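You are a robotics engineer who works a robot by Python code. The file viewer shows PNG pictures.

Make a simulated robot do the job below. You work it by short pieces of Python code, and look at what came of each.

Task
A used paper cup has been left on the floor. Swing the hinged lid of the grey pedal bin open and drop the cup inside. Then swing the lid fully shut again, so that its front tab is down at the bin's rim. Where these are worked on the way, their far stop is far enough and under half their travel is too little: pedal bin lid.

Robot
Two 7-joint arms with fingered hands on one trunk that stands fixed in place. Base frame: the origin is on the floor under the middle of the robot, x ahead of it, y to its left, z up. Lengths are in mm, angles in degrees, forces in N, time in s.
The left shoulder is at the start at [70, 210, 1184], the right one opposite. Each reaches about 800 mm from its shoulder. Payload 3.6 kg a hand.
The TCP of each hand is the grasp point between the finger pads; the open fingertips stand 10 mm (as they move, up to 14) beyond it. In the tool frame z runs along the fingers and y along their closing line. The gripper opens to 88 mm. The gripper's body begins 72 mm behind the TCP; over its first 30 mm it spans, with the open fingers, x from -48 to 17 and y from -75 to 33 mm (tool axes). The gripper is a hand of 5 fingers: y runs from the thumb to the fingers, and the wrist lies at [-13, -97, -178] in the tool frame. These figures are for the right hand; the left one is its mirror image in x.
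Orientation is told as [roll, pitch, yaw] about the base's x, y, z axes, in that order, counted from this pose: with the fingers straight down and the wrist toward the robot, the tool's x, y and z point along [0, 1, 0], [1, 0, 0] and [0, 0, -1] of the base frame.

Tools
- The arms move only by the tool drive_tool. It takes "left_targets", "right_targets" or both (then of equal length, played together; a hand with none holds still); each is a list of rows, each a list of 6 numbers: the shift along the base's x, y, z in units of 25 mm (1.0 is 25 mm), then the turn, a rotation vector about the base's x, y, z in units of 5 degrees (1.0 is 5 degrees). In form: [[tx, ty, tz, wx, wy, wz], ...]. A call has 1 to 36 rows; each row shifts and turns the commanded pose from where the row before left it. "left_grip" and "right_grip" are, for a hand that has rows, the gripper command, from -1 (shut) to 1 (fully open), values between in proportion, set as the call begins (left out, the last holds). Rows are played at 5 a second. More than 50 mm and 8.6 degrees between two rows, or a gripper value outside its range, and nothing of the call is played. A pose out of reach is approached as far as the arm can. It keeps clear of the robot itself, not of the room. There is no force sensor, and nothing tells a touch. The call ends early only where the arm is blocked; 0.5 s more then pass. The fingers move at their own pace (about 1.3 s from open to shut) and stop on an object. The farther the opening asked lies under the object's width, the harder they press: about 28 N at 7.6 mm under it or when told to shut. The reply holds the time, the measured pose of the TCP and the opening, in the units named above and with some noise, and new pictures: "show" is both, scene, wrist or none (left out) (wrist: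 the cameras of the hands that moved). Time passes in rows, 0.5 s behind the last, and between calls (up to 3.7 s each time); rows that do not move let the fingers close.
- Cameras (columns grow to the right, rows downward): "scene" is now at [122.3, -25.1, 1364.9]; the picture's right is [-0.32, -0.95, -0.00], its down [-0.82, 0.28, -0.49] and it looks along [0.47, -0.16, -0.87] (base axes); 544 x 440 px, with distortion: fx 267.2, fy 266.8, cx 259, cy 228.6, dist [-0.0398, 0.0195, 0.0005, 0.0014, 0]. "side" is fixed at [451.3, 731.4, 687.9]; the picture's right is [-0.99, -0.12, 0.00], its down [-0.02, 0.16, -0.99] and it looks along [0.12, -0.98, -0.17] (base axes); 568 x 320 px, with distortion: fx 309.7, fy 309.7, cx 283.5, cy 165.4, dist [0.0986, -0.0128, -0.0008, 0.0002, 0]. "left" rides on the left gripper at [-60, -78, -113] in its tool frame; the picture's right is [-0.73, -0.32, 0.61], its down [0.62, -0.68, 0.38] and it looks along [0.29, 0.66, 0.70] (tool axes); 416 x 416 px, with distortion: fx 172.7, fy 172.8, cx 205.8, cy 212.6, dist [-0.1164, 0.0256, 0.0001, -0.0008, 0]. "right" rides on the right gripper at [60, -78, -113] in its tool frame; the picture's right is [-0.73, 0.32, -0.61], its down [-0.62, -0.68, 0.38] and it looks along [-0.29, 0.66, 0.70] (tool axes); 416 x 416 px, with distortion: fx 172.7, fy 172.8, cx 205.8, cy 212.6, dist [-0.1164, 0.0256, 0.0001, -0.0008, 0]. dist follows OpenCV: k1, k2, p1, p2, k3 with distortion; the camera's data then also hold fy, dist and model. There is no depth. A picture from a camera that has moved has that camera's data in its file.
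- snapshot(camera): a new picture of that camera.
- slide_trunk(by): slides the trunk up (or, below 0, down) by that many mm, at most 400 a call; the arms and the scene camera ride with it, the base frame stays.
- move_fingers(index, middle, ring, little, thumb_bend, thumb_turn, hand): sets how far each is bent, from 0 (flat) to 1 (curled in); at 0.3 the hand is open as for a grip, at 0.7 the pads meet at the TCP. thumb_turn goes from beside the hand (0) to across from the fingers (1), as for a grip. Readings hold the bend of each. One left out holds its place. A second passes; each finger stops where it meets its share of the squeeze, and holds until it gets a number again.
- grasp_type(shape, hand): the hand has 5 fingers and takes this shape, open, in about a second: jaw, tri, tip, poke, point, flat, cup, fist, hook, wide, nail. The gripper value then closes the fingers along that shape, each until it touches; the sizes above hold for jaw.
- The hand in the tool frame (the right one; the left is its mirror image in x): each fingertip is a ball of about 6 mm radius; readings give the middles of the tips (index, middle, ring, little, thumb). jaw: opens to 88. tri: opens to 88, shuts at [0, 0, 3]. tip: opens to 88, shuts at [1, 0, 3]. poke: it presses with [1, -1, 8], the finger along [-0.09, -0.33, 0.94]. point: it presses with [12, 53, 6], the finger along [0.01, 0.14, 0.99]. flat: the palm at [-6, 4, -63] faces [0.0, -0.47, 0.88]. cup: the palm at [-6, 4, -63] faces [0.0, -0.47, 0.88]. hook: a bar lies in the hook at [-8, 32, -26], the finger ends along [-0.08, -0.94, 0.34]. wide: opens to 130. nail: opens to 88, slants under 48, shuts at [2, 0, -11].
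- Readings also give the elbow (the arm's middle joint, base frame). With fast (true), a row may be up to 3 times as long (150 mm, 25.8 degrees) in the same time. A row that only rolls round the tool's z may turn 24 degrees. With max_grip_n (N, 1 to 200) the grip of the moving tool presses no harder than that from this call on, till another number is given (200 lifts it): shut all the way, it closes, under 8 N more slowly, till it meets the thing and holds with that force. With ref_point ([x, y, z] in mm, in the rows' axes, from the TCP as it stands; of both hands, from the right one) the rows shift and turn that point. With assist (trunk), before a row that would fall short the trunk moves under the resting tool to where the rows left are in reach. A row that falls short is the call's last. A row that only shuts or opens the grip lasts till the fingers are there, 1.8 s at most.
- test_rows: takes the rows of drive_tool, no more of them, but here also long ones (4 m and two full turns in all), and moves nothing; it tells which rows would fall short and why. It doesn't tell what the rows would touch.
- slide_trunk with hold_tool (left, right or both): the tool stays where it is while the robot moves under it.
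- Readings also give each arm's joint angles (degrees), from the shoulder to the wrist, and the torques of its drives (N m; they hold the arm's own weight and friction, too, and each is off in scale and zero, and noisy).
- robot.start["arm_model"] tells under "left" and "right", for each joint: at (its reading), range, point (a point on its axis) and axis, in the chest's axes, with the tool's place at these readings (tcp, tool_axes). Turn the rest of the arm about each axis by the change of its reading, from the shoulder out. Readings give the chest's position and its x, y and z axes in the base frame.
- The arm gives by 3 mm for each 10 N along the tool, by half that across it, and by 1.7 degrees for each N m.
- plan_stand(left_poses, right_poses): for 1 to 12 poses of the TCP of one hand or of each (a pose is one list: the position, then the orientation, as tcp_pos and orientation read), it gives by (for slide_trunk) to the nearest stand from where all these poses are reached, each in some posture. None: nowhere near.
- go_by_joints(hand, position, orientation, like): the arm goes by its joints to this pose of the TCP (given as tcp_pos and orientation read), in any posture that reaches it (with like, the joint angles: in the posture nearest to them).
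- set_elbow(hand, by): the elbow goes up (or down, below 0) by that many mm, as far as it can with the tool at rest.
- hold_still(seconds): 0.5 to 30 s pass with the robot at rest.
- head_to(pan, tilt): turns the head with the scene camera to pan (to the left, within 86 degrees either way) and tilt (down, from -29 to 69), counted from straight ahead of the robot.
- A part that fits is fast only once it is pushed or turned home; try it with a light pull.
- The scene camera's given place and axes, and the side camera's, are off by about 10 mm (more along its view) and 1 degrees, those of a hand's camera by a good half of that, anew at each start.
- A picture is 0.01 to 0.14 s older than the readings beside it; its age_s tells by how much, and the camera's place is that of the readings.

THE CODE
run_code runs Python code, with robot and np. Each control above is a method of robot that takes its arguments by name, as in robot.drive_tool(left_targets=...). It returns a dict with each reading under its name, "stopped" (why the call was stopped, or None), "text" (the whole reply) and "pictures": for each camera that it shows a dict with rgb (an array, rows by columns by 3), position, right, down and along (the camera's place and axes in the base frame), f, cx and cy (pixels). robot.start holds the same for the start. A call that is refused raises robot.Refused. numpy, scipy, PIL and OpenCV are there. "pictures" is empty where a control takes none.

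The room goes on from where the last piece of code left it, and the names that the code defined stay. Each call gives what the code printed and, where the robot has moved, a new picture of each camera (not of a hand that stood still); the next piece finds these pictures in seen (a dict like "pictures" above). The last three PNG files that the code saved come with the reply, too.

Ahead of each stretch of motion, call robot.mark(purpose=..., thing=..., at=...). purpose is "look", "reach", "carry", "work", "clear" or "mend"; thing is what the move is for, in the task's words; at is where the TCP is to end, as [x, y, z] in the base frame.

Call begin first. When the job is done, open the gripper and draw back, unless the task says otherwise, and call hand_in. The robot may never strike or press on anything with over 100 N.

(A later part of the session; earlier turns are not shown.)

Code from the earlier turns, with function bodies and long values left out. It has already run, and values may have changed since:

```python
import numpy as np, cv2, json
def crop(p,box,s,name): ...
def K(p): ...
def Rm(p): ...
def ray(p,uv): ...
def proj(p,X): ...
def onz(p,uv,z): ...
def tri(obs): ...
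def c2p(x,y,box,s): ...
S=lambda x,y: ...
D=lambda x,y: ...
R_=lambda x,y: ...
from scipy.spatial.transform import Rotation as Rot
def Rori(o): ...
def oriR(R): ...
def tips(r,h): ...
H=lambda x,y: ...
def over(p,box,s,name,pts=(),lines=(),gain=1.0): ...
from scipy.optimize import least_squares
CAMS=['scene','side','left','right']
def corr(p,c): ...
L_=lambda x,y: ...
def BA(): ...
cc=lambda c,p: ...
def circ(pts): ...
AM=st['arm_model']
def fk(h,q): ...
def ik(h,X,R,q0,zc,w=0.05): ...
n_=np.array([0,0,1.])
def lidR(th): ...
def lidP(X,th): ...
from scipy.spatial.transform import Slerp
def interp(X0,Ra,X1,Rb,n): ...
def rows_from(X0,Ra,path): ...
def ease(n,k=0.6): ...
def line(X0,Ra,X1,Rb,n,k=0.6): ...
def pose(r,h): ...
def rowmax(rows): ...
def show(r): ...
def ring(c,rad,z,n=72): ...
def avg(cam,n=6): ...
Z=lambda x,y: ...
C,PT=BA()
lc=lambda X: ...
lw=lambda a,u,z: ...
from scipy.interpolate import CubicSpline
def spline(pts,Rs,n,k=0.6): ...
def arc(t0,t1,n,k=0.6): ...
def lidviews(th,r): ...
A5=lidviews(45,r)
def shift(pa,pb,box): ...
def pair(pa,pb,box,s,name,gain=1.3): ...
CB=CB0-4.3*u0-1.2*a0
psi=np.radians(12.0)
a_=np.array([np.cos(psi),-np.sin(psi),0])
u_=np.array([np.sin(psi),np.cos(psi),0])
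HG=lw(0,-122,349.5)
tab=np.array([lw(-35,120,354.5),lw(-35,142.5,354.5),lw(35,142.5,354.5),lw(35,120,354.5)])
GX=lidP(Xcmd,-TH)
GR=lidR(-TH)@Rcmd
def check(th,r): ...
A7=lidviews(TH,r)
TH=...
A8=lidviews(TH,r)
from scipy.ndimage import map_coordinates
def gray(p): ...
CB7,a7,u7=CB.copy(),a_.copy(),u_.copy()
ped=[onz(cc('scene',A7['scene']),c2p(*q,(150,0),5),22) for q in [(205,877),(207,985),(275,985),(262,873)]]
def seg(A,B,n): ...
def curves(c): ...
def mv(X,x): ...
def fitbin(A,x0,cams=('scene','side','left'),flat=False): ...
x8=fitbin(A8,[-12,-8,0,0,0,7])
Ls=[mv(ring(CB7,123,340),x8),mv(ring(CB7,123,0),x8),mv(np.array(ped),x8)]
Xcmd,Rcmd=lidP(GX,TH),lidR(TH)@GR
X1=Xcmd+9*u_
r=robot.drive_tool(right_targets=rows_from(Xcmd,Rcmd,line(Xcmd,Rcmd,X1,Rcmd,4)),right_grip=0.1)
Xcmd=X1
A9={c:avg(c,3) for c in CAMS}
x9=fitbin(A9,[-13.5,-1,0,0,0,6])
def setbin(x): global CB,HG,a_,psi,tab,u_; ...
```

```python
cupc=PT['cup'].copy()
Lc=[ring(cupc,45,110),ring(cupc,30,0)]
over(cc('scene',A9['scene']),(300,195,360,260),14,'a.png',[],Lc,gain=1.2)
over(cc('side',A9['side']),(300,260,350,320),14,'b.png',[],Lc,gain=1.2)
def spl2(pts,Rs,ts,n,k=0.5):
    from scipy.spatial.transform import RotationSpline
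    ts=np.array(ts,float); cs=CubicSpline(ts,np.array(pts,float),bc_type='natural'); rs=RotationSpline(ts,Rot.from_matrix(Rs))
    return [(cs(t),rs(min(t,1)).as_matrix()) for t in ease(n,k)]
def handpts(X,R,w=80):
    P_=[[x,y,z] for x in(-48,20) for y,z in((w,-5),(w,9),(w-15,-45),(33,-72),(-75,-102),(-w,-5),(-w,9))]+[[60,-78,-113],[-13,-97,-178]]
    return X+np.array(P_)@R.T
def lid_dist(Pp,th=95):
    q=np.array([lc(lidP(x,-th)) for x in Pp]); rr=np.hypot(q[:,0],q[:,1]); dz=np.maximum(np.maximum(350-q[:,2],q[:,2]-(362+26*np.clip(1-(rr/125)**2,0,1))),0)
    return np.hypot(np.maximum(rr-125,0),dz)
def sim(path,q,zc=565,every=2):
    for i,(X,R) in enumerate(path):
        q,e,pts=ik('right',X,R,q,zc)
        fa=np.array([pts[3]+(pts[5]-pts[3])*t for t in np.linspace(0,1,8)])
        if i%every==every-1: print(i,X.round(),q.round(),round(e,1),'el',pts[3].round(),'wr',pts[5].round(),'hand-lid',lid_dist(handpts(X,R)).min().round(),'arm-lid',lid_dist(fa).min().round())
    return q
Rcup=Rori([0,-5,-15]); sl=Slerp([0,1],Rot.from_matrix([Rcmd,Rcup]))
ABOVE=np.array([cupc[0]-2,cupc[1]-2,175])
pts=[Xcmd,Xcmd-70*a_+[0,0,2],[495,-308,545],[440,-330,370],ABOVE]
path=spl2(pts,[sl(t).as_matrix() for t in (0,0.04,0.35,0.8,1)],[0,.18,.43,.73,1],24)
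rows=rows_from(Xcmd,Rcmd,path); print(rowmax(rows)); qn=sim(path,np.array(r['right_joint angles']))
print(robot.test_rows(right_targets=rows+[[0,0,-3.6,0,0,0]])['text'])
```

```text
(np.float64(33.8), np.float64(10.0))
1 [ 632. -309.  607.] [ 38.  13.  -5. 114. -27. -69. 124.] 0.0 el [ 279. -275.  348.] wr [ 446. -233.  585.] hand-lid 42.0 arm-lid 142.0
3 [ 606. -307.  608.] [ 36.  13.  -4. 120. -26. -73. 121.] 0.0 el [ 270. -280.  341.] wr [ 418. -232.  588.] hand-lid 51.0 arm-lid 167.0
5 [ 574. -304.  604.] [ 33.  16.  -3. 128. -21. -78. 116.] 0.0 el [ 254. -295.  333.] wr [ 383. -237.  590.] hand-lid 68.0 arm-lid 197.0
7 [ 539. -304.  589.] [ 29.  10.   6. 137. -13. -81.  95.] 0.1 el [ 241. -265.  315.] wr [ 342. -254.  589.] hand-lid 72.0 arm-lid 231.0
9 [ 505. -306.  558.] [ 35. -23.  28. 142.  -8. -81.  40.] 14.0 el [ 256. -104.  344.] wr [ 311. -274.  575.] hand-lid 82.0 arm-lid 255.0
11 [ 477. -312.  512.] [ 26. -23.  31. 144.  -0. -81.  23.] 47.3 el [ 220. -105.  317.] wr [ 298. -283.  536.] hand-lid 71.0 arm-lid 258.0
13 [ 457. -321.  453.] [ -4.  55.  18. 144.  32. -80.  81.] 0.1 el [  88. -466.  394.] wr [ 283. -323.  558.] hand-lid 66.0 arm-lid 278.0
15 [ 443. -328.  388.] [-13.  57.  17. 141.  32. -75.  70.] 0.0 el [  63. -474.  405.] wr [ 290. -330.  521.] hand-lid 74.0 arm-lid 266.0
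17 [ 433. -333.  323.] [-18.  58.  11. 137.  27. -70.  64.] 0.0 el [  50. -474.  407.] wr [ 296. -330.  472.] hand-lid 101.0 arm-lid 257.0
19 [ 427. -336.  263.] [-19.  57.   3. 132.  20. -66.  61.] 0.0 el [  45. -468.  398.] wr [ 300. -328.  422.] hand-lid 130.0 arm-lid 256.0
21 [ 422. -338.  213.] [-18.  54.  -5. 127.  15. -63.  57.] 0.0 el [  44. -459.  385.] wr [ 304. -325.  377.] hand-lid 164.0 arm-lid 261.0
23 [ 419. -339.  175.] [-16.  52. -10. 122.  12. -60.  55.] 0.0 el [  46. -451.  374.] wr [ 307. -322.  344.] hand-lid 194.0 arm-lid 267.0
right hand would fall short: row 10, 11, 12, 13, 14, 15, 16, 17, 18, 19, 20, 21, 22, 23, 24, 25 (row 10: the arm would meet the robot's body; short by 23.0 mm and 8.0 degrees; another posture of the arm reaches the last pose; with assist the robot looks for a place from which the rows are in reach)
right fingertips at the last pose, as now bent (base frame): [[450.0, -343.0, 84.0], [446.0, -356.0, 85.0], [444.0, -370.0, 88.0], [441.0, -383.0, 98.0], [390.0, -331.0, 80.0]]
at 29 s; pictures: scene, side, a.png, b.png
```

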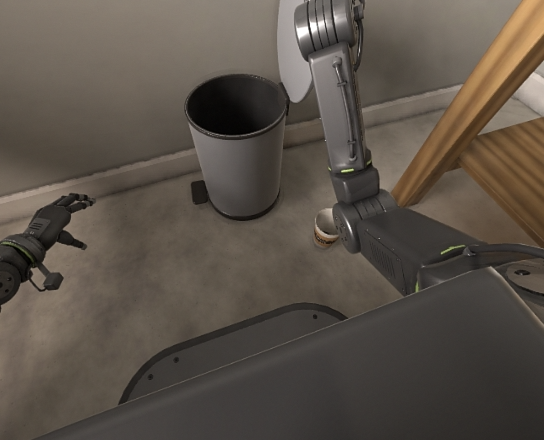

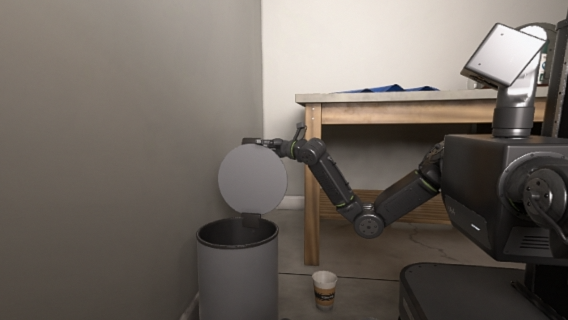

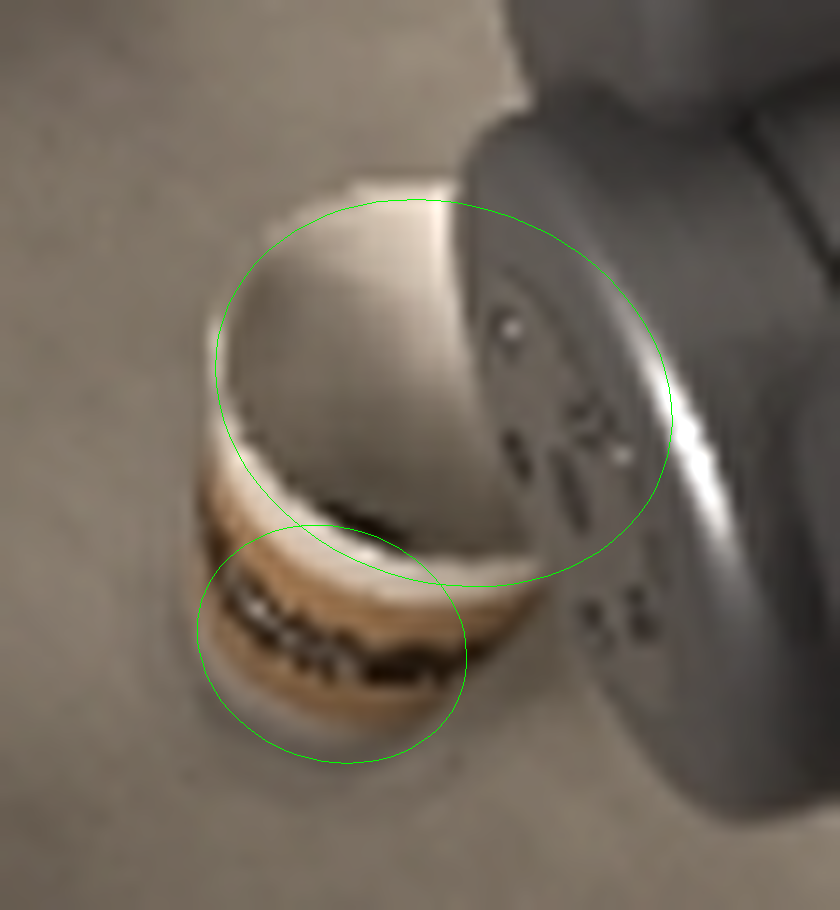

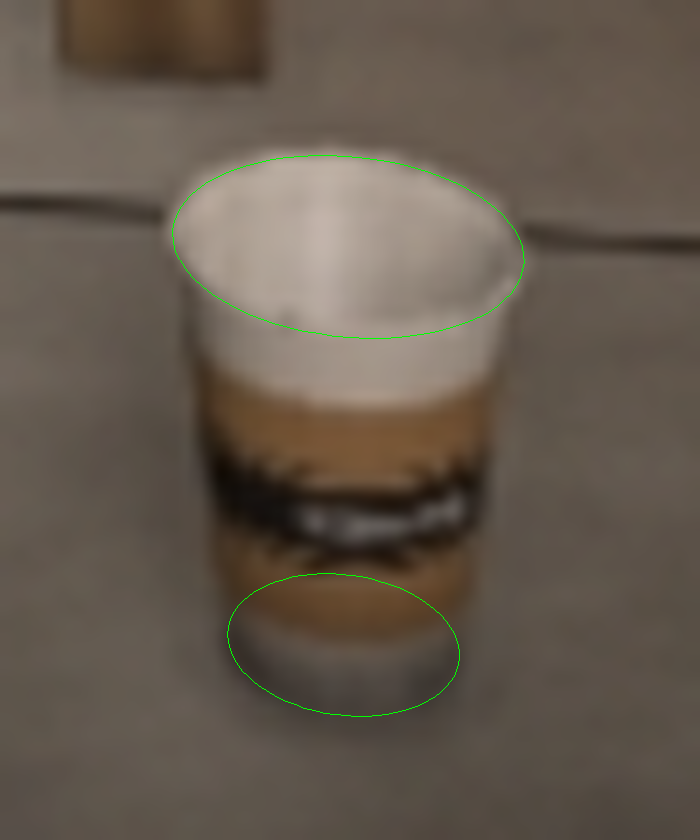

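```python
cupc=np.array([423.,-335.5,113.])
q0=np.array(r['right_joint angles']); ch=np.array([1.3,1.0,565])
p0,Rr0,_,_=fk('right',q0); off=Xcmd-(p0+ch); print('model off',off)
def jpath(qs,ts,n,Xs,Rs,Xe,Re,k=0.5):
    cs=CubicSpline(ts,np.array(qs),bc_type='natural'); out=[]
    pa,Ra,_,_=fk('right',qs[0]); pb,Rb,_,_=fk('right',qs[-1])
    da,db=Xs-pa,Xe-pb; ra,rb=Rot.from_matrix(Rs@Ra.T).as_rotvec(),Rot.from_matrix(Re@Rb.T).as_rotvec()
    for t in ease(n,k):
        p,R,_,_=fk('right',cs(t)); out.append((p+da*(1-t)+db*t,Rot.from_rotvec(ra*(1-t)+rb*t).as_matrix()@R))
    return out
ABOVE=np.array([cupc[0],cupc[1],180.])
Rcup=Rori([0,-5,-15])
q1,e,_=ik('right',Xcmd-72*a_+[0,-5,-3]-off+[-1.4,2.7,0]*np.array([0,0,0]),Rcmd,q0,565)
qe,e2,_=ik('right',ABOVE,Rcup,np.array([-14,50,-10,122,12,-60,55.]),565); print(q1.round(),qe.round(),e,e2)
path=jpath([q0,q1,qe],[0,.22,1],24,Xcmd,Rcmd,ABOVE,Rcup)
rows=rows_from(Xcmd,Rcmd,path); print(rowmax(rows)); qn=sim(path,q0)
print([oriR(R).round() for _,R in path[1::2]])
print(robot.test_rows(right_targets=rows+[[0,0,-3.6,0,0,0]])['text'])
```

```text
model off [ 1.56380261 -1.16002761 -2.10488571]
[ 32.  13.  -3. 126. -27. -75. 122.] [-14.  52. -10. 122.  12. -62.  54.] 0.017059650630294836 0.0016077770569866438
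(np.float64(35.9), np.float64(9.0))
1 [ 633. -311.  607.] [ 38.  12.  -5. 113. -29. -68. 126.] 0.0 el [ 280. -272.  348.] wr [ 448. -232.  584.] hand-lid 42.0 arm-lid 140.0
3 [ 609. -310.  608.] [ 36.  12.  -4. 119. -28. -71. 125.] 0.0 el [ 270. -273.  339.] wr [ 424. -230.  584.] hand-lid 47.0 arm-lid 161.0
5 [ 583. -308.  604.] [ 33.  13.  -4. 125. -27. -74. 123.] 0.0 el [ 257. -277.  329.] wr [ 398. -229.  581.] hand-lid 61.0 arm-lid 183.0
7 [ 564. -304.  588.] [ 29.  15.  -4. 130. -25. -77. 119.] 0.0 el [ 238. -288.  319.] wr [ 376. -231.  571.] hand-lid 68.0 arm-lid 199.0
9 [ 553. -299.  558.] [ 24.  19.  -4. 133. -22. -78. 114.] 0.0 el [ 215. -307.  311.] wr [ 361. -234.  553.] hand-lid 65.0 arm-lid 207.0
11 [ 548. -292.  513.] [ 18.  24.  -5. 134. -17. -77. 108.] 0.0 el [ 186. -334.  308.] wr [ 353. -239.  529.] hand-lid 58.0 arm-lid 208.0
13 [ 543. -287.  454.] [ 12.  31.  -7. 134. -12. -76. 101.] 0.0 el [ 156. -366.  313.] wr [ 349. -248.  498.] hand-lid 37.0 arm-lid 206.0
15 [ 532. -287.  387.] [  7.  39. -10. 132.  -6. -73.  93.] 0.0 el [ 127. -399.  328.] wr [ 346. -259.  463.] hand-lid 32.0 arm-lid 207.0
17 [ 510. -294.  319.] [  1.  46. -13. 129.  -1. -70.  86.] 0.0 el [ 104. -428.  350.] wr [ 340. -274.  427.] hand-lid 51.0 arm-lid 214.0
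19 [ 481. -307.  259.] [ -3.  53. -16. 126.   4. -66.  79.] 0.0 el [  89. -452.  374.] wr [ 332. -290.  394.] hand-lid 93.0 arm-lid 228.0
21 [ 450. -322.  212.] [ -6.  59. -20. 124.   8. -62.  72.] 0.0 el [  80. -468.  397.] wr [ 321. -306.  368.] hand-lid 144.0 arm-lid 245.0
23 [ 423. -336.  180.] [ -9.  63. -22. 122.  12. -59.  68.] 0.0 el [  75. -479.  413.] wr [ 312. -319.  349.] hand-lid 187.0 arm-lid 261.0
[array([ 98.,   8., -83.]), array([ 99.,   9., -83.]), array([ 98.,   8., -83.]), array([ 94.,   5., -82.]), array([ 87.,  -0., -80.]), array([ 77.,  -8., -76.]), array([ 63., -15., -67.]), array([ 46., -19., -55.]), array([ 30., -19., -42.]), array([ 16., -15., -30.]), array([  6., -10., -21.]), array([  0.,  -5., -15.])]
every row is in reach
right fingertips at the last pose, as now bent (base frame): [[454.0, -339.0, 88.0], [451.0, -353.0, 89.0], [448.0, -366.0, 92.0], [445.0, -379.0, 102.0], [394.0, -328.0, 85.0]]
at 29 s; pictures: scene, side
```

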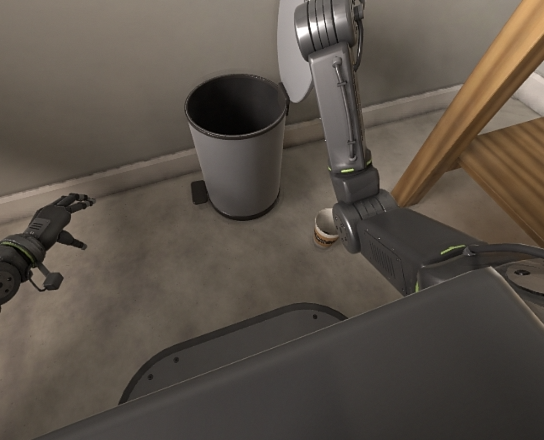

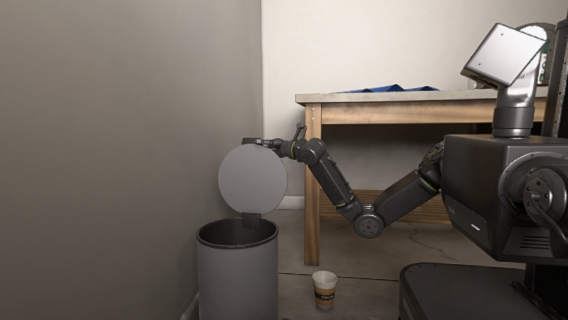

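```python
def handcloud(w):
    P_=[]
    for x in (-42,-14,14):
        for t in np.linspace(0,1,4):
            for A,B in (((w+6,9),(-w-6,9)),((w+6,9),(w+25,-35)),((w+25,-35),(33,-80)),((33,-80),(-60,-150))):
                P_.append([x,A[0]+(B[0]-A[0])*t,A[1]+(B[1]-A[1])*t])
    P_+=[[0,-w-12,-20],[0,-60,-60],[0,-75,-100],[72,-78,-113],[60,-90,-105]]
    return np.array(P_,float)
def lid_dist(Pp,th=95):
    q=(Pp-HG)@lidR(th)+HG-CB; rr=np.hypot(q[:,0],q[:,1]); z=q[:,2]
    dz=np.maximum(np.maximum(350-z,z-(362+26*np.clip(1-(rr/125)**2,0,1))),0); return np.hypot(np.maximum(rr-125,0),dz)
def body_dist(Pp):
    rr=np.hypot(*(Pp-CB)[:,:2].T); return np.hypot(np.maximum(rr-125,0),np.maximum(Pp[:,2]-350,0))
HC=handcloud(31)
base=jpath([q0,q1,qe],[0,.22,1],26,Xcmd,Rcmd,ABOVE,Rcup)
tt=ease(26,.5)
def bent(dx,dy,pit):
    out=[]
    for (X,R),t in zip(base,tt):
        b=np.interp(t,[0,.14,.26,.4,.55,.7,.85,1],[0,0,.4,.9,1,.8,.35,0])
        out.append((X+b*np.array([dx,dy,0]),Rot.from_rotvec([0,np.radians(pit)*b,0]).as_matrix()@R))
    return out
for prm in [(-30,-30,0),(-30,-60,0),(-15,-80,0),(-25,-70,8),(-40,-40,10)]:
    pth=bent(*prm); q=q0; Q=[];E=[];D=[];EL=[]
    for X,R in pth:
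        q,e,pts=ik('right',X,R,q,565); Q.append(q);E.append(e);EL.append(pts[3]); cl=X+HC@R.T; D.append(min(lid_dist(cl).min(),body_dist(cl).min()))
    Q=np.array(Q); rows=rows_from(Xcmd,Rcmd,pth)
    print(prm,'J4',Q[:,3].max().round(),'J6',Q[:,5].min().round(),'err',np.round(max(E),1),'elbow y',np.min(EL,0)[1].round(),'clear',np.round(D[5:20]),rowmax(rows),robot.test_rows(right_targets=rows)['text'][:140].split('\n')[0])
```

```text
(-30, -30, 0) J4 139.0 J6 -78.0 err 0.0 elbow y -474.0 clear [ 1.  6. 12. 17. 24. 31. 34. 33. 29. 28. 33. 43. 54. 71. 84.] (np.float64(32.3), np.float64(8.3)) every row is in reach
(-30, -60, 0) J4 138.0 J6 -76.0 err 0.0 elbow y -472.0 clear [ 0.  6. 16. 21. 27. 36. 40. 39. 37. 38. 46. 58. 69. 81. 93.] (np.float64(32.6), np.float64(8.3)) every row is in reach
(-15, -80, 0) J4 133.0 J6 -74.0 err 0.0 elbow y -473.0 clear [ 0.  7. 11. 16. 28. 41. 43. 40. 40. 38. 44. 59. 72. 84. 95.] (np.float64(33.3), np.float64(8.3)) every row is in reach
(-25, -70, 8) J4 136.0 J6 -81.0 err 0.2 elbow y -324.0 clear [ 0.  7. 16. 21. 30. 42. 43. 39. 38. 38. 47. 59. 72. 84. 94.] (np.float64(32.9), np.float64(7.9)) right hand would fall short: row 15, 16, 17, 18, 19, 20, 21, 22, 23, 24, 25, 26 (row 15: the arm would meet the robot's body; short by 14.0 
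(-40, -40, 10) J4 140.0 J6 -81.0 err 1.0 elbow y -287.0 clear [ 0.  9. 17. 27. 37. 46. 48. 43. 40. 39. 45. 53. 64. 78. 88.] (np.float64(32.2), np.float64(7.9)) right hand would fall short: row 12, 13, 14, 16, 17, 18, 19, 20, 21, 22, 23, 24, 25, 26 (row 12: the arm would meet the robot's body; short
at 29 s; pictures: scene, side
```

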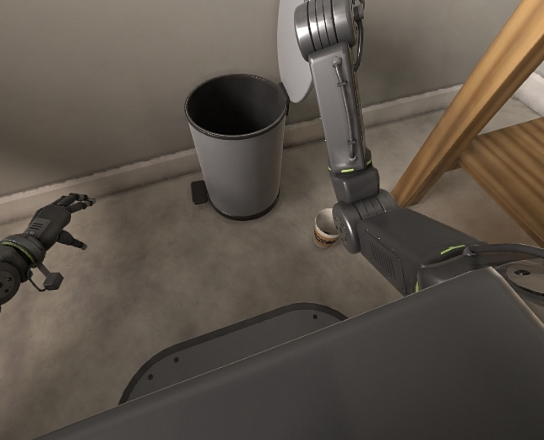

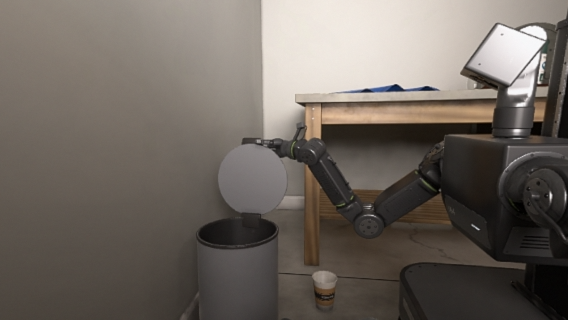

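```python
pth=bent(-30,-60,0); rows=rows_from(Xcmd,Rcmd,pth); DOWN_PATH=[(Xcmd,Rcmd)]+pth
robot.mark(purpose='reach',thing='paper cup',at=[float(cupc[0]),float(cupc[1]),85.])
r=robot.drive_tool(right_targets=rows); Xcmd,Rcmd=pth[-1]; show(r)
if r['stopped'] is None:
    r=robot.grasp_type(shape='wide',hand='right'); show(r)
r10=r; A10={c:avg(c,3) for c in CAMS}
Lc=[ring(cupc,45,113),ring(cupc,30,0)]
over(cc('right',A10['right']),(40,180,280,416),4,'a.png',tips(r,'right'),Lc,gain=1.2)
over(cc('side',A10['side']),(280,220,380,320),9,'b.png',tips(r,'right'),Lc,gain=1.3)
x10=fitbin(A10,x9)
```

```text
time_s 35.0
stopped None
right_tcp_pos [423.3, -336.8, 179.8]
right_orientation [0.3, -5.3, -15.0]
right_width 48.5
right_bend [0.48, 0.48, 0.48, 0.48, 0.48, 1.0]
right_fingertips [[5.5, 29.2, 4.1], [-9.1, 29.7, 3.5], [-22.8, 30.5, -0.5], [-36.0, 33.2, -10.0], [0.4, -30.6, 1.9]]
right_joint angles [-13.8, 54.8, -12.2, 121.8, 12.2, -60.5, 57.4]
right_joint torques [3.76, 8.44, 4.05, 3.67, -0.39, 0.35, -0.1]
right_elbow [54.4, -456.3, 379.4]
left_tcp_pos [518.6, 234.8, 264.1]
left_elbow [109.2, 445.5, 371.7]
chest position [1.3, 0.1, 564.9]
time_s 35.9
stopped None
right_tcp_pos [423.3, -337.0, 180.0]
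right_orientation [0.3, -5.3, -15.0]
right_width 128.0
right_bend [0.14, 0.16, 0.15, 0.04, 0.0, 1.0]
right_fingertips [[4.8, 68.8, -11.5], [-8.7, 70.0, -9.6], [-23.5, 67.6, -12.1], [-38.4, 61.1, -28.0], [-0.7, -70.4, -10.6]]
right_joint angles [-13.8, 54.9, -12.2, 121.8, 12.3, -60.6, 57.4]
right_joint torques [4.64, 7.63, 4.3, 3.89, -0.45, 0.33, -0.06]
right_elbow [52.6, -458.3, 382.3]
left_tcp_pos [518.6, 234.8, 264.1]
left_elbow [109.2, 445.5, 371.7]
chest position [1.3, 0.1, 564.9]
n 212 rms 0.25 dx,dy,dz,rx,ry,rz [-13.45  -1.08  -0.15  -0.16   0.09   5.94]
at 36 s; pictures: scene, right, side, a.png, b.png
```

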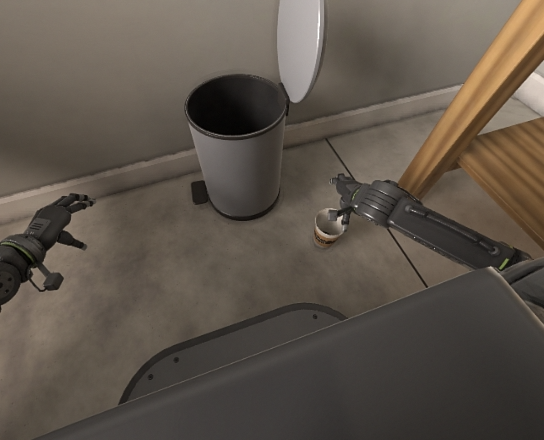

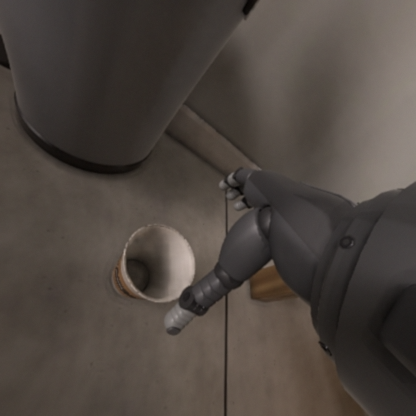

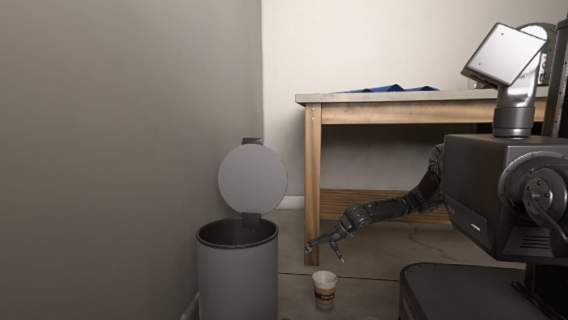

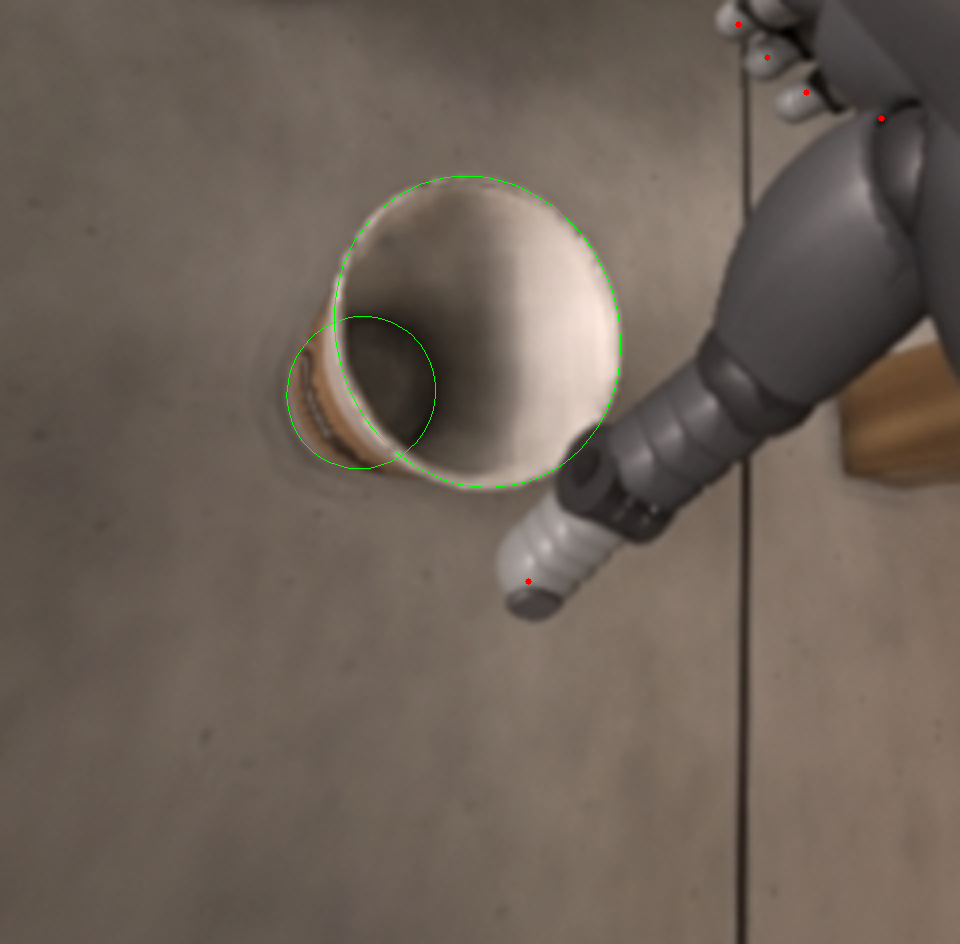

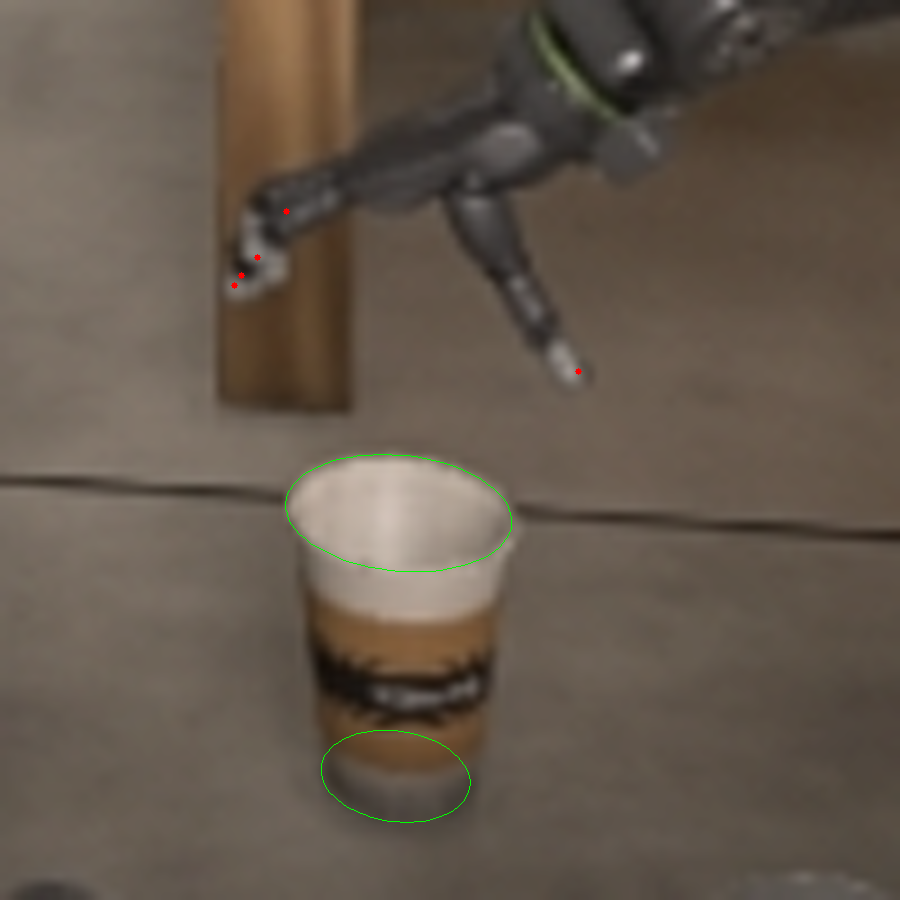

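```python
Rc2=Rori([0,-8,-15]); GC=np.array([422.3,-335.8,113])+21*Rc2[:,2]+3*Rc2[:,0]; print(GC)
pth=line(Xcmd,Rcmd,GC,Rc2,6,.8)
robot.mark(purpose='reach',thing='paper cup',at=[float(v) for v in GC])
r=robot.drive_tool(right_targets=rows_from(Xcmd,Rcmd,pth),right_grip=0.8); Xcmd,Rcmd=pth[-1]; print(r['right_tcp_pos'],r['right_width'],r['stopped'])
if r['stopped'] is None and np.linalg.norm(np.array(r['right_tcp_pos'])-GC)<4:
    r=robot.drive_tool(right_targets=[[0]*6],right_grip=-1,max_grip_n=5)
show(r); r11=r; A11={c:avg(c,3) for c in CAMS}
over(cc('right',A11['right']),(80,160,300,380),4,'a.png',tips(r,'right'),Lc,gain=1.2)
over(cc('side',A11['side']),(280,220,380,320),9,'b.png',tips(r,'right'),Lc,gain=1.3)
```

```text
[ 425.89950588 -333.65865615   92.20437056]
[424.8, -335.9, 91.7] 120.2 None
time_s 39.3
stopped None
right_tcp_pos [427.3, -334.4, 92.7]
right_orientation [0.2, -8.1, -15.0]
right_width 92.9
right_bend [0.25, 0.37, 0.38, 0.33, 0.0, 1.0]
right_fingertips [[5.3, 53.9, 0.3], [-9.3, 42.4, 3.3], [-22.8, 41.6, 0.0], [-36.9, 46.2, -15.0], [-0.3, -60.1, -3.9]]
right_joint angles [-13.7, 43.7, -17.1, 106.9, -2.0, -47.2, 57.8]
right_joint torques [2.14, 6.27, 2.63, 3.56, -0.11, -0.06, -0.1]
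right_elbow [42.5, -415.1, 337.0]
left_tcp_pos [518.6, 234.9, 264.1]
left_elbow [109.2, 445.5, 371.7]
chest position [1.2, 0.2, 564.9]
at 39 s; pictures: scene, right, side, a.png, b.png
```

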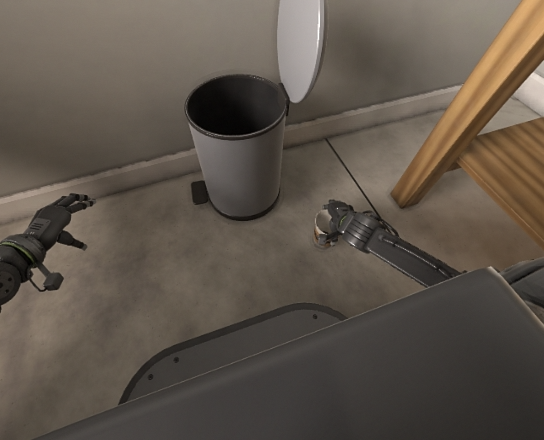

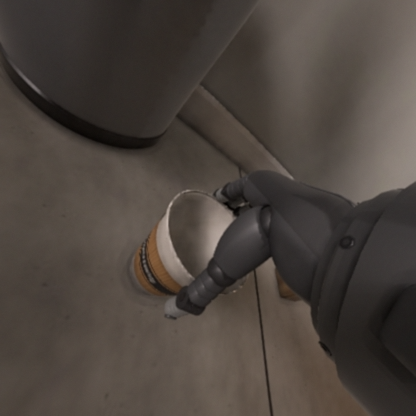

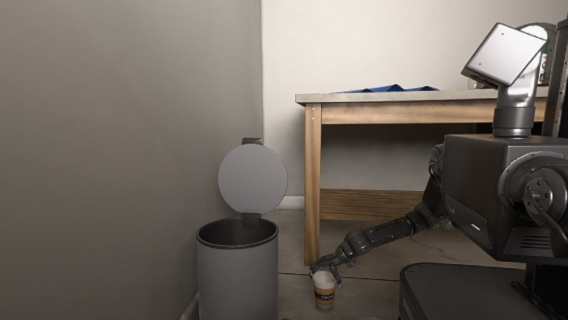

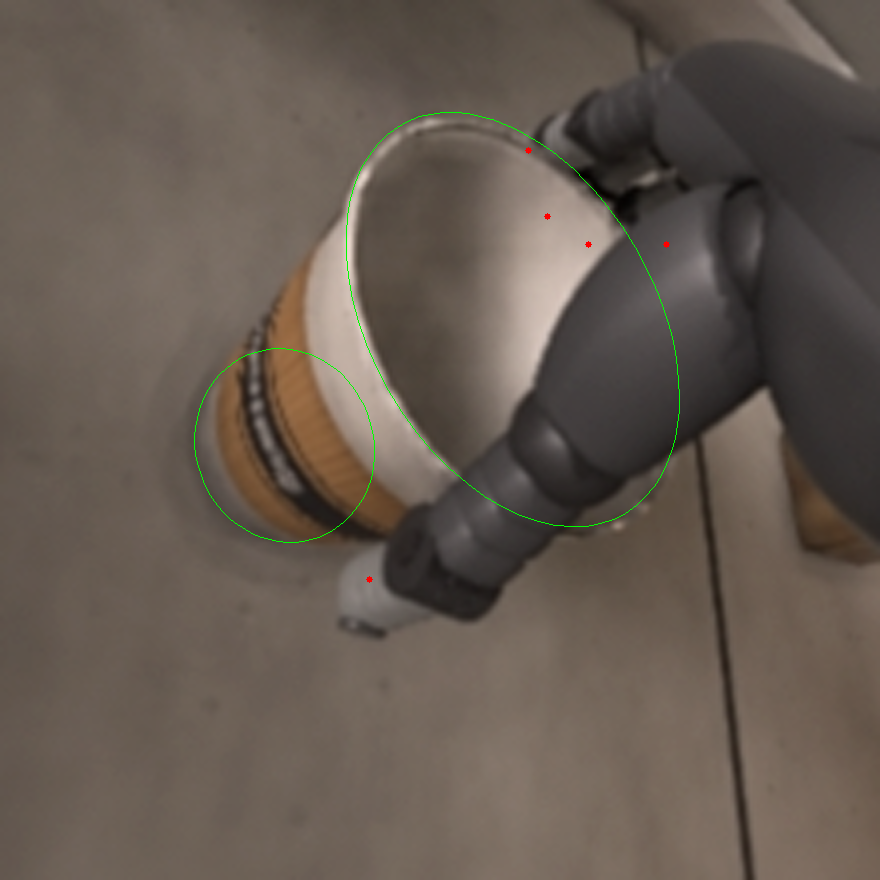

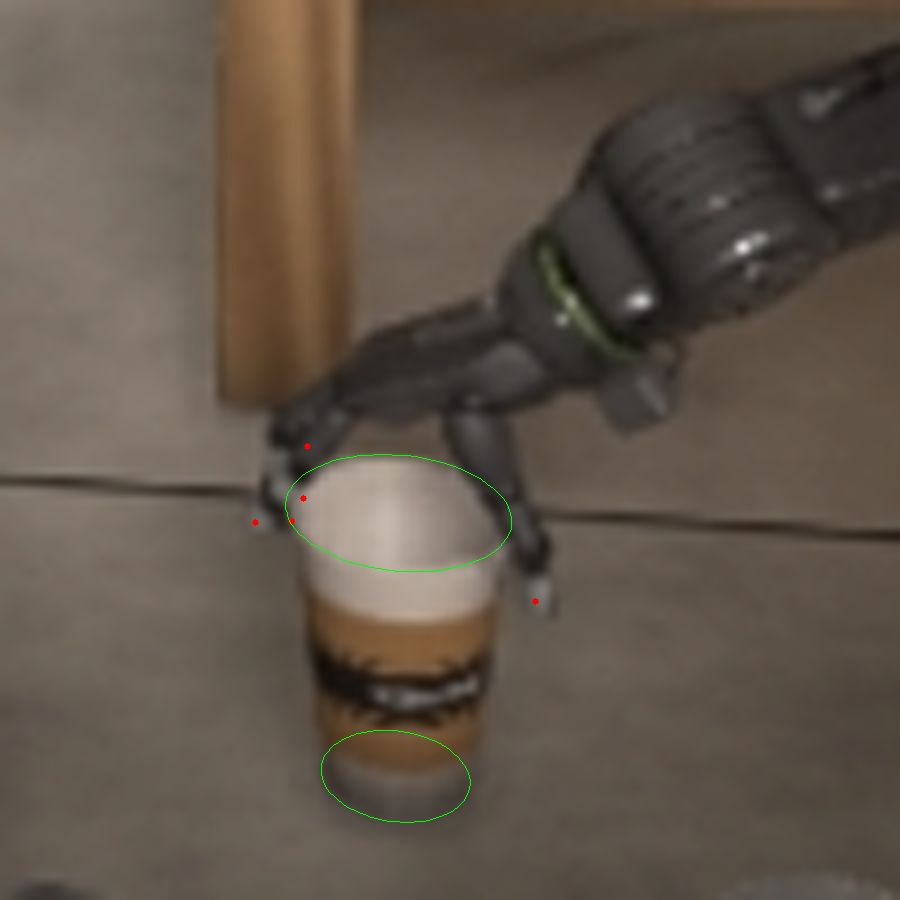

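```python
cupw=np.vstack([ring([421,-336],46,113,16),ring([421,-336],38,56,12),ring([421,-336],31,0,12)])
CUP=(cupw-Xcmd)@Rcmd; HCw=np.vstack([handcloud(55),CUP])
def rim_dist(Pp):
    rr=np.hypot(*(Pp-CB)[:,:2].T); return np.hypot(np.maximum(np.abs(rr-120)-5,0),np.maximum(Pp[:,2]-350,0))
def evalp(pth,q,cloud,X0,R0_,pr=False):
    Q=[];E=[];D=[];EL=[];AR=[]
    for X,R in pth:
        q,e,pts=ik('right',X,R,q,565); Q.append(q);E.append(e);EL.append(pts[3]); cl=X+cloud@R.T; D.append(min(lid_dist(cl).min(),rim_dist(cl).min()))
        fa=np.array([pts[3]+(pts[5]-pts[3])*t for t in np.linspace(0,1,8)]); AR.append(min(lid_dist(fa).min(),body_dist(fa).min()))
    Q=np.array(Q); rows=rows_from(X0,R0_,pth)
    print('J4',Q[:,3].max().round(),'J6',Q[:,5].min().round(),'err',np.round(max(E),1),'elbow y',np.min(EL,0)[1].round(),'end elbow',EL[-1].round(),'arm clear',np.round(min(AR)),'\n clear',np.round(D),rowmax(rows),'\n',robot.test_rows(right_targets=rows)['text'][:240].split('\n')[0])
    return Q
q11=np.array(r['right_joint angles'])
def carry(pit,yaw,via):
    Rd=Rori([0,pit,yaw]); cm=CUP.mean(0); Xd=np.array([CB[0]-8,CB[1]+8,0])-Rd@cm; Xd[2]=425
    pts=[Xcmd,Xcmd+[4,6,70]]+via+[Xd+[-25,0,38],Xd]
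    sl=Slerp([0,1],Rot.from_matrix([Rcmd,Rd])); d=np.r_[0,np.cumsum(np.linalg.norm(np.diff(pts,axis=0),axis=1))]; d/=d[-1]
    print('drop',Xd.round())
    return spl2(pts,[sl(t).as_matrix() for t in (0,0.05,.5,.9,1,1)],d,24,.6)
for prm in [(-35,-5,[np.array([465,-240,310.]),np.array([525,-150,445.])]),(-42,-5,[np.array([470,-235,300.]),np.array([520,-145,435.])])]:
    pth=carry(*prm); Q=evalp(pth,q11,HCw,Xcmd,Rcmd)
```

```text
drop [ 669. -149.  425.]
J4 141.0 J6 -81.0 err 0.5 elbow y -443.0 end elbow [ 256. -119.  337.] arm clear 153.0 
 clear [133. 133. 131. 128. 123. 114. 102.  89.  74.  60.  48.  41.  34.  19.   2.  11.  14.  25.  48.  67.  72.  64.  57.  53.] (np.float64(34.1), np.float64(2.7)) 
 every row is in reach
drop [ 666. -149.  425.]
J4 141.0 J6 -81.0 err 0.1 elbow y -441.0 end elbow [ 256. -236.  320.] arm clear 157.0 
 clear [134. 133. 132. 128. 122. 113. 100.  85.  69.  55.  42.  35.  23.  11.   0.   9.   8.  30.  56.  73.  68.  61.  54.  52.] (np.float64(33.8), np.float64(3.4)) 
 right hand would fall short: row 15, 16 (row 15: the arm would meet the robot's body; short by 20.0 mm and 1.0 degrees; another posture of the arm reaches the last pose; with assist the robot looks for a place from which the rows are in rea
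at 39 s; pictures: scene, side
```

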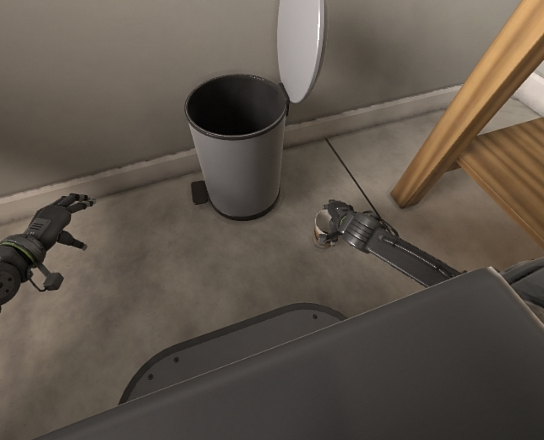

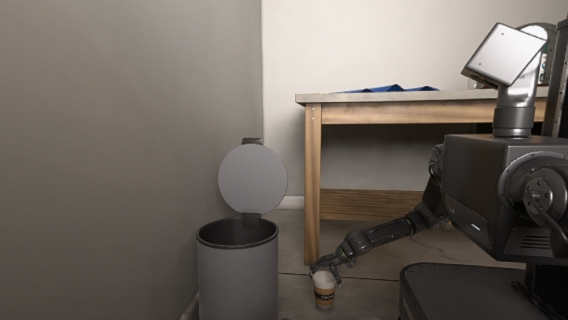

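```python
print(tri([(cc('scene',A11['scene']),(490,268)),(cc('side',A11['side']),(444,136))]))
from scipy.optimize import minimize
m_=AM['right']; PP=np.array(m_['point']); AX=np.array(m_['axis']); AX/=np.linalg.norm(AX,axis=1)[:,None]; AT=np.array(m_['at']); TA=np.array(m_['tool_axes']).T; TC=np.array(m_['tcp'])
def fkv(Q):
    n=len(Q); R=np.tile(np.eye(3),(n,1,1)); t=np.zeros((n,3)); pts=[]
    for i in range(7):
        pts.append(R@PP[i]+t); Ri=Rot.from_rotvec(np.radians(Q[:,i]-AT[i])[:,None]*AX[i]).as_matrix()
        t=np.einsum('nij,nj->ni',R,PP[i]-Ri@PP[i])+t; R=R@Ri
    return R@TC+t+ch,R@TA,np.stack(pts,1)+ch
def boxd(Pp,lo,hi): return np.linalg.norm(np.maximum(np.maximum(np.array(lo)-Pp,Pp-np.array(hi)),0),axis=-1)
cupaxis=Rcmd.T@n_; cm=CUP.mean(0)
qa,_,_=ik('right',Xcmd+[3,5,60],Rcmd,q11,565)
TS=[0,.1,.38,.68,1]; tt=np.linspace(0,1,30)
def resid(x):
    qs=np.vstack([q11,qa,x.reshape(3,7)]); Q=CubicSpline(TS,qs,bc_type='natural')(tt); X,R,pts=fkv(Q)
    cl=X[:,None]+np.einsum('nij,kj->nki',R,HCw); f=cl.reshape(-1,3); d=np.minimum(lid_dist(f),rim_dist(f)).reshape(len(Q),-1).min(1)
    arm=np.concatenate([pts[:,3:4]+(pts[:,5:6]-pts[:,3:4])*s for s in (0,.33,.66,1)]+[(X+R@np.array([60,-78,-113.]))[:,None]],1)
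    db=np.minimum(boxd(arm,[-100,-150,340],[200,150,660]),boxd(arm,[-200,-215,0],[225,215,255])).min(1)
    tilt=np.degrees(np.arccos(np.clip((R@cupaxis)[:,2],-1,1))); ce=X[-1]+R[-1]@cm
    return np.concatenate([np.maximum(38-d,0),np.maximum(Q[:,3]-134,0)*2,np.maximum(-75-Q[:,5],0)*2,np.maximum(90-db,0)*.7,np.maximum(-470-pts[:,3,1],0),np.maximum(tilt-28,0),tilt*.03,
      (ce-[CB[0]-5,CB[1]+10,388])*[1,1,.7],np.diff(X,axis=0).ravel()*.12,np.diff(Q,axis=0).ravel()*.35,np.diff(X,2,axis=0).ravel()*.5])
x0=np.array([Q[9],Q[15],Q[-1]]).ravel()
sol=least_squares(resid,x0,max_nfev=80,diff_step=1e-3); qs=np.vstack([q11,qa,sol.x.reshape(3,7)]); print(qs.round(),sol.cost)
Xe,Re,_=fkv(qs[-1:]); 
pth=jpath(list(qs),TS,24,Xcmd,Rcmd,Xe[0],Re[0],.6)
for X,R in pth[1::2]: print(X.round(),oriR(R).round())
Qc=evalp(pth,q11,HCw,Xcmd,Rcmd)
```

```text
(array([ 127.8, -133.7,  635.9]), [array([0. , 1.1]), array([-0.2, -0.1])])
[[-14.  44. -17. 107.  -2. -47.  58.]
 [-14.  49. -14. 118.   4. -57.  57.]
 [ 12.  45. -31. 134.  23. -70.  40.]
 [ 38.  28. -29. 128.  28. -74.  37.]
 [ 43.  12. -18.  95.   7. -73.  29.]] 242.17729896886343
[ 427. -336.  120.] [ -0.  -8. -16.]
[ 428. -323.  156.] [  0.  -8. -15.]
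[ 429. -275.  190.] [ 1. -6. -8.]
[ 431. -204.  227.] [ 4. -7.  4.]
[ 441. -134.  280.] [  6. -11.  16.]
[466. -87. 351.] [  8. -18.  21.]
[501. -65. 424.] [ 11. -26.  20.]
[545. -67. 475.] [ 14. -31.  14.]
[592. -87. 489.] [ 16. -32.   6.]
[ 634. -114.  473.] [ 15. -30.  -1.]
[ 662. -137.  445.] [ 13. -27.  -6.]
[ 677. -153.  420.] [ 11. -24.  -8.]
J4 135.0 J6 -75.0 err 0.0 elbow y -439.0 end elbow [ 301. -309.  386.] arm clear 114.0 
 clear [135. 135. 133. 125. 109.  90.  71.  60.  51.  40.  36.  37.  55.  50.  37.  37.  40.  41.  38.  37.  40.  47.  57.  53.] (np.float64(44.6), np.float64(6.8)) 
 every row is in reach
at 39 s; pictures: scene, side
```

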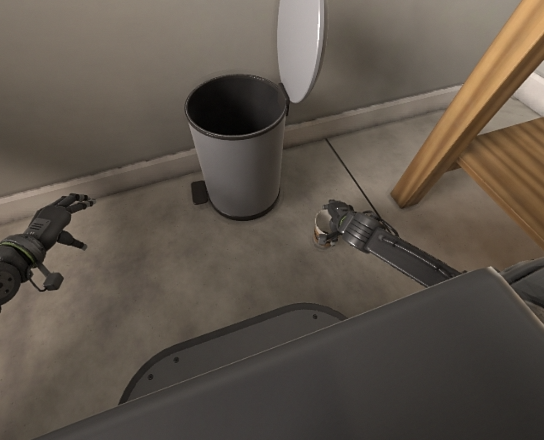

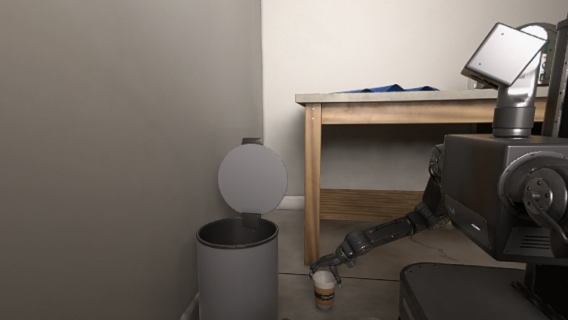

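```python
CARRY=pth; rows=rows_from(Xcmd,Rcmd,CARRY)
robot.mark(purpose='carry',thing='paper cup',at=[float(v) for v in CARRY[-1][0]])
r=robot.drive_tool(right_targets=rows[:3]); Xcmd,Rcmd=CARRY[2]; show(r)
A12={c:avg(c,2) for c in ('right','side')}
cupL=[(np.array(L)-GC)@Rc2@Rcmd.T+Xcmd for L in (ring([421,-336],45,113),ring([421,-336],30,0))]
over(cc('right',A12['right']),(80,160,300,380),4,'a.png',tips(r,'right'),cupL,gain=1.2)
over(cc('side',A12['side']),(280,220,380,320),9,'b.png',tips(r,'right'),cupL,gain=1.3)
```

```text
time_s 40.5
stopped None
right_tcp_pos [427.0, -332.8, 138.7]
right_orientation [0.0, -8.1, -15.8]
right_width 84.7
right_bend [0.34, 0.39, 0.42, 0.42, 0.38, 0.98]
right_fingertips [[5.0, 44.9, 3.5], [-8.7, 40.4, 3.1], [-23.0, 37.7, 0.0], [-36.4, 38.2, -11.4], [0.5, -49.5, -0.8]]
right_joint angles [-14.1, 48.2, -15.3, 115.2, 2.1, -54.5, 58.8]
right_joint torques [4.76, 7.85, 3.87, 4.28, -0.39, 0.37, -0.07]
right_elbow [46.8, -432.2, 350.4]
left_tcp_pos [518.6, 234.9, 264.1]
left_elbow [109.2, 445.5, 371.7]
chest position [1.3, 0.1, 564.8]
at 40 s; pictures: scene, right, side, a.png, b.png
```

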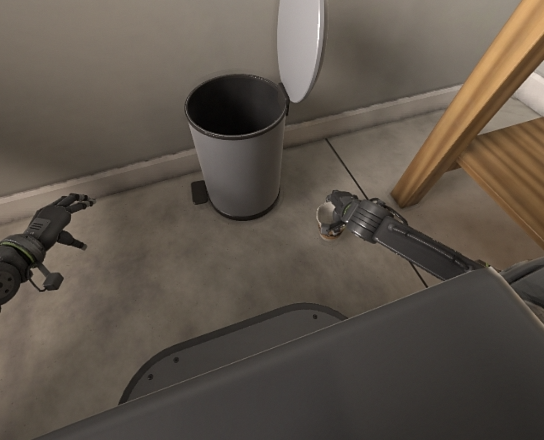

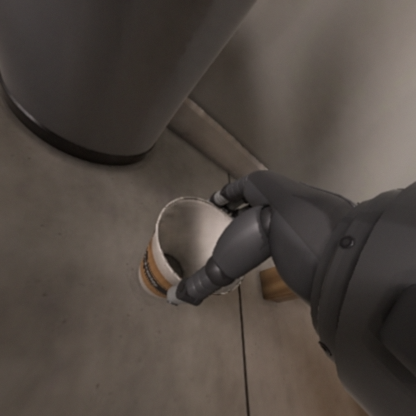

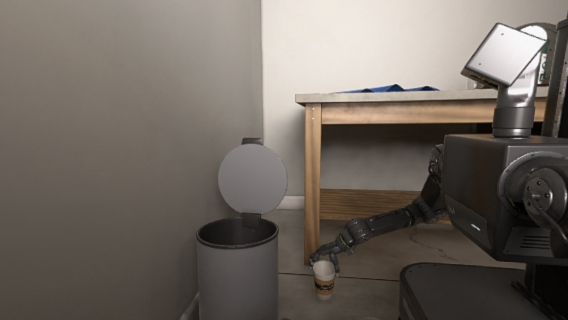

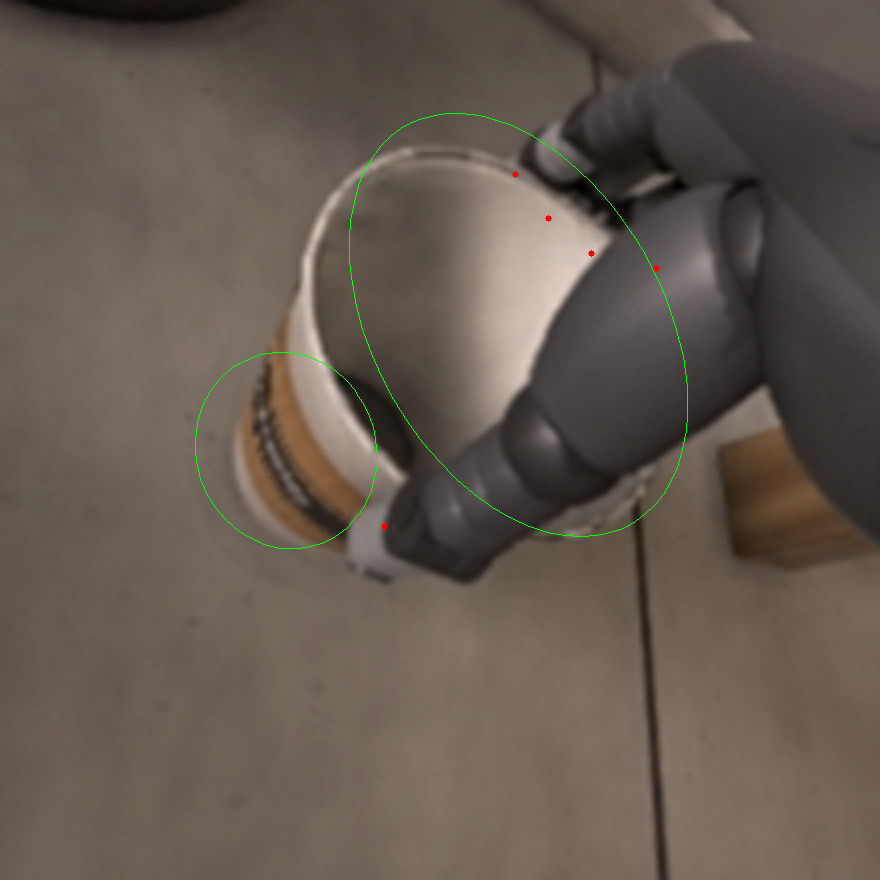

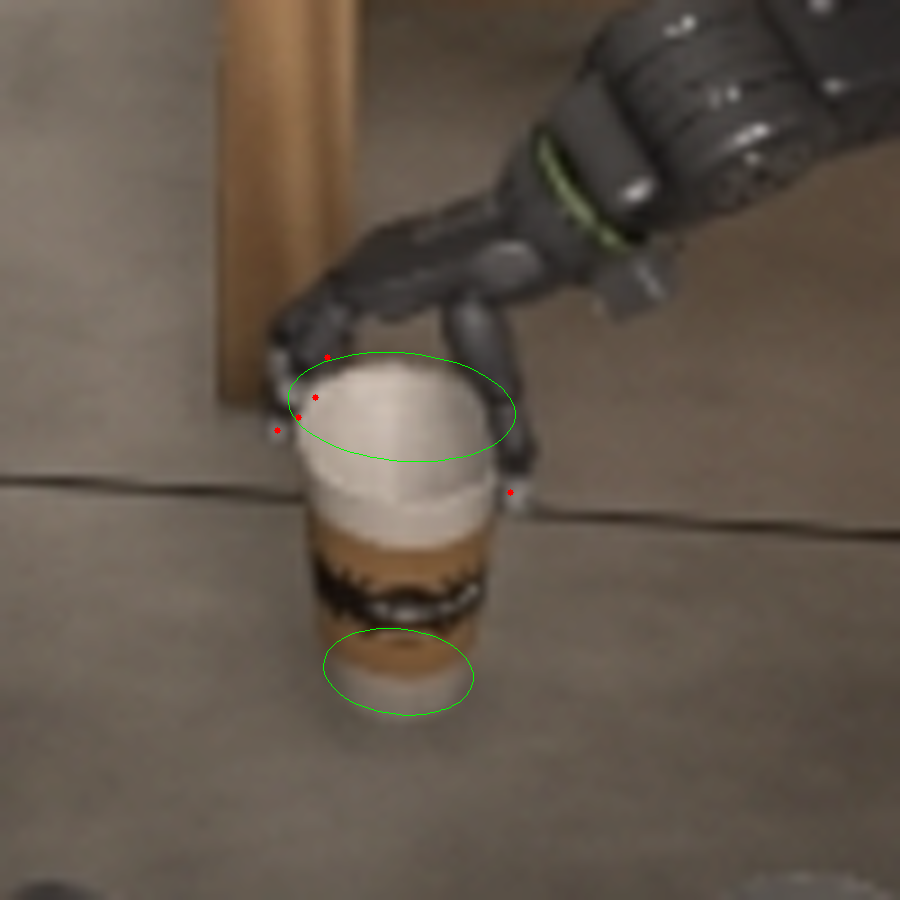

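```python
s=robot.snapshot(camera='right'); print(s['text'][:600])
A13={c:avg(c,3) for c in ('right','side','scene')}
pair(A12['right'],A13['right'],(120,180,260,330),4,'a.png')
over(cc('scene',A13['scene']),(300,180,380,260),10,'b.png',gain=1.3)
print(shift(A12['right'],A13['right'],(135,190,200,290)))
```

```text
taken
(array([0., 0.], dtype=float32), 1.0)
at 40 s; pictures: a.png, b.png
```

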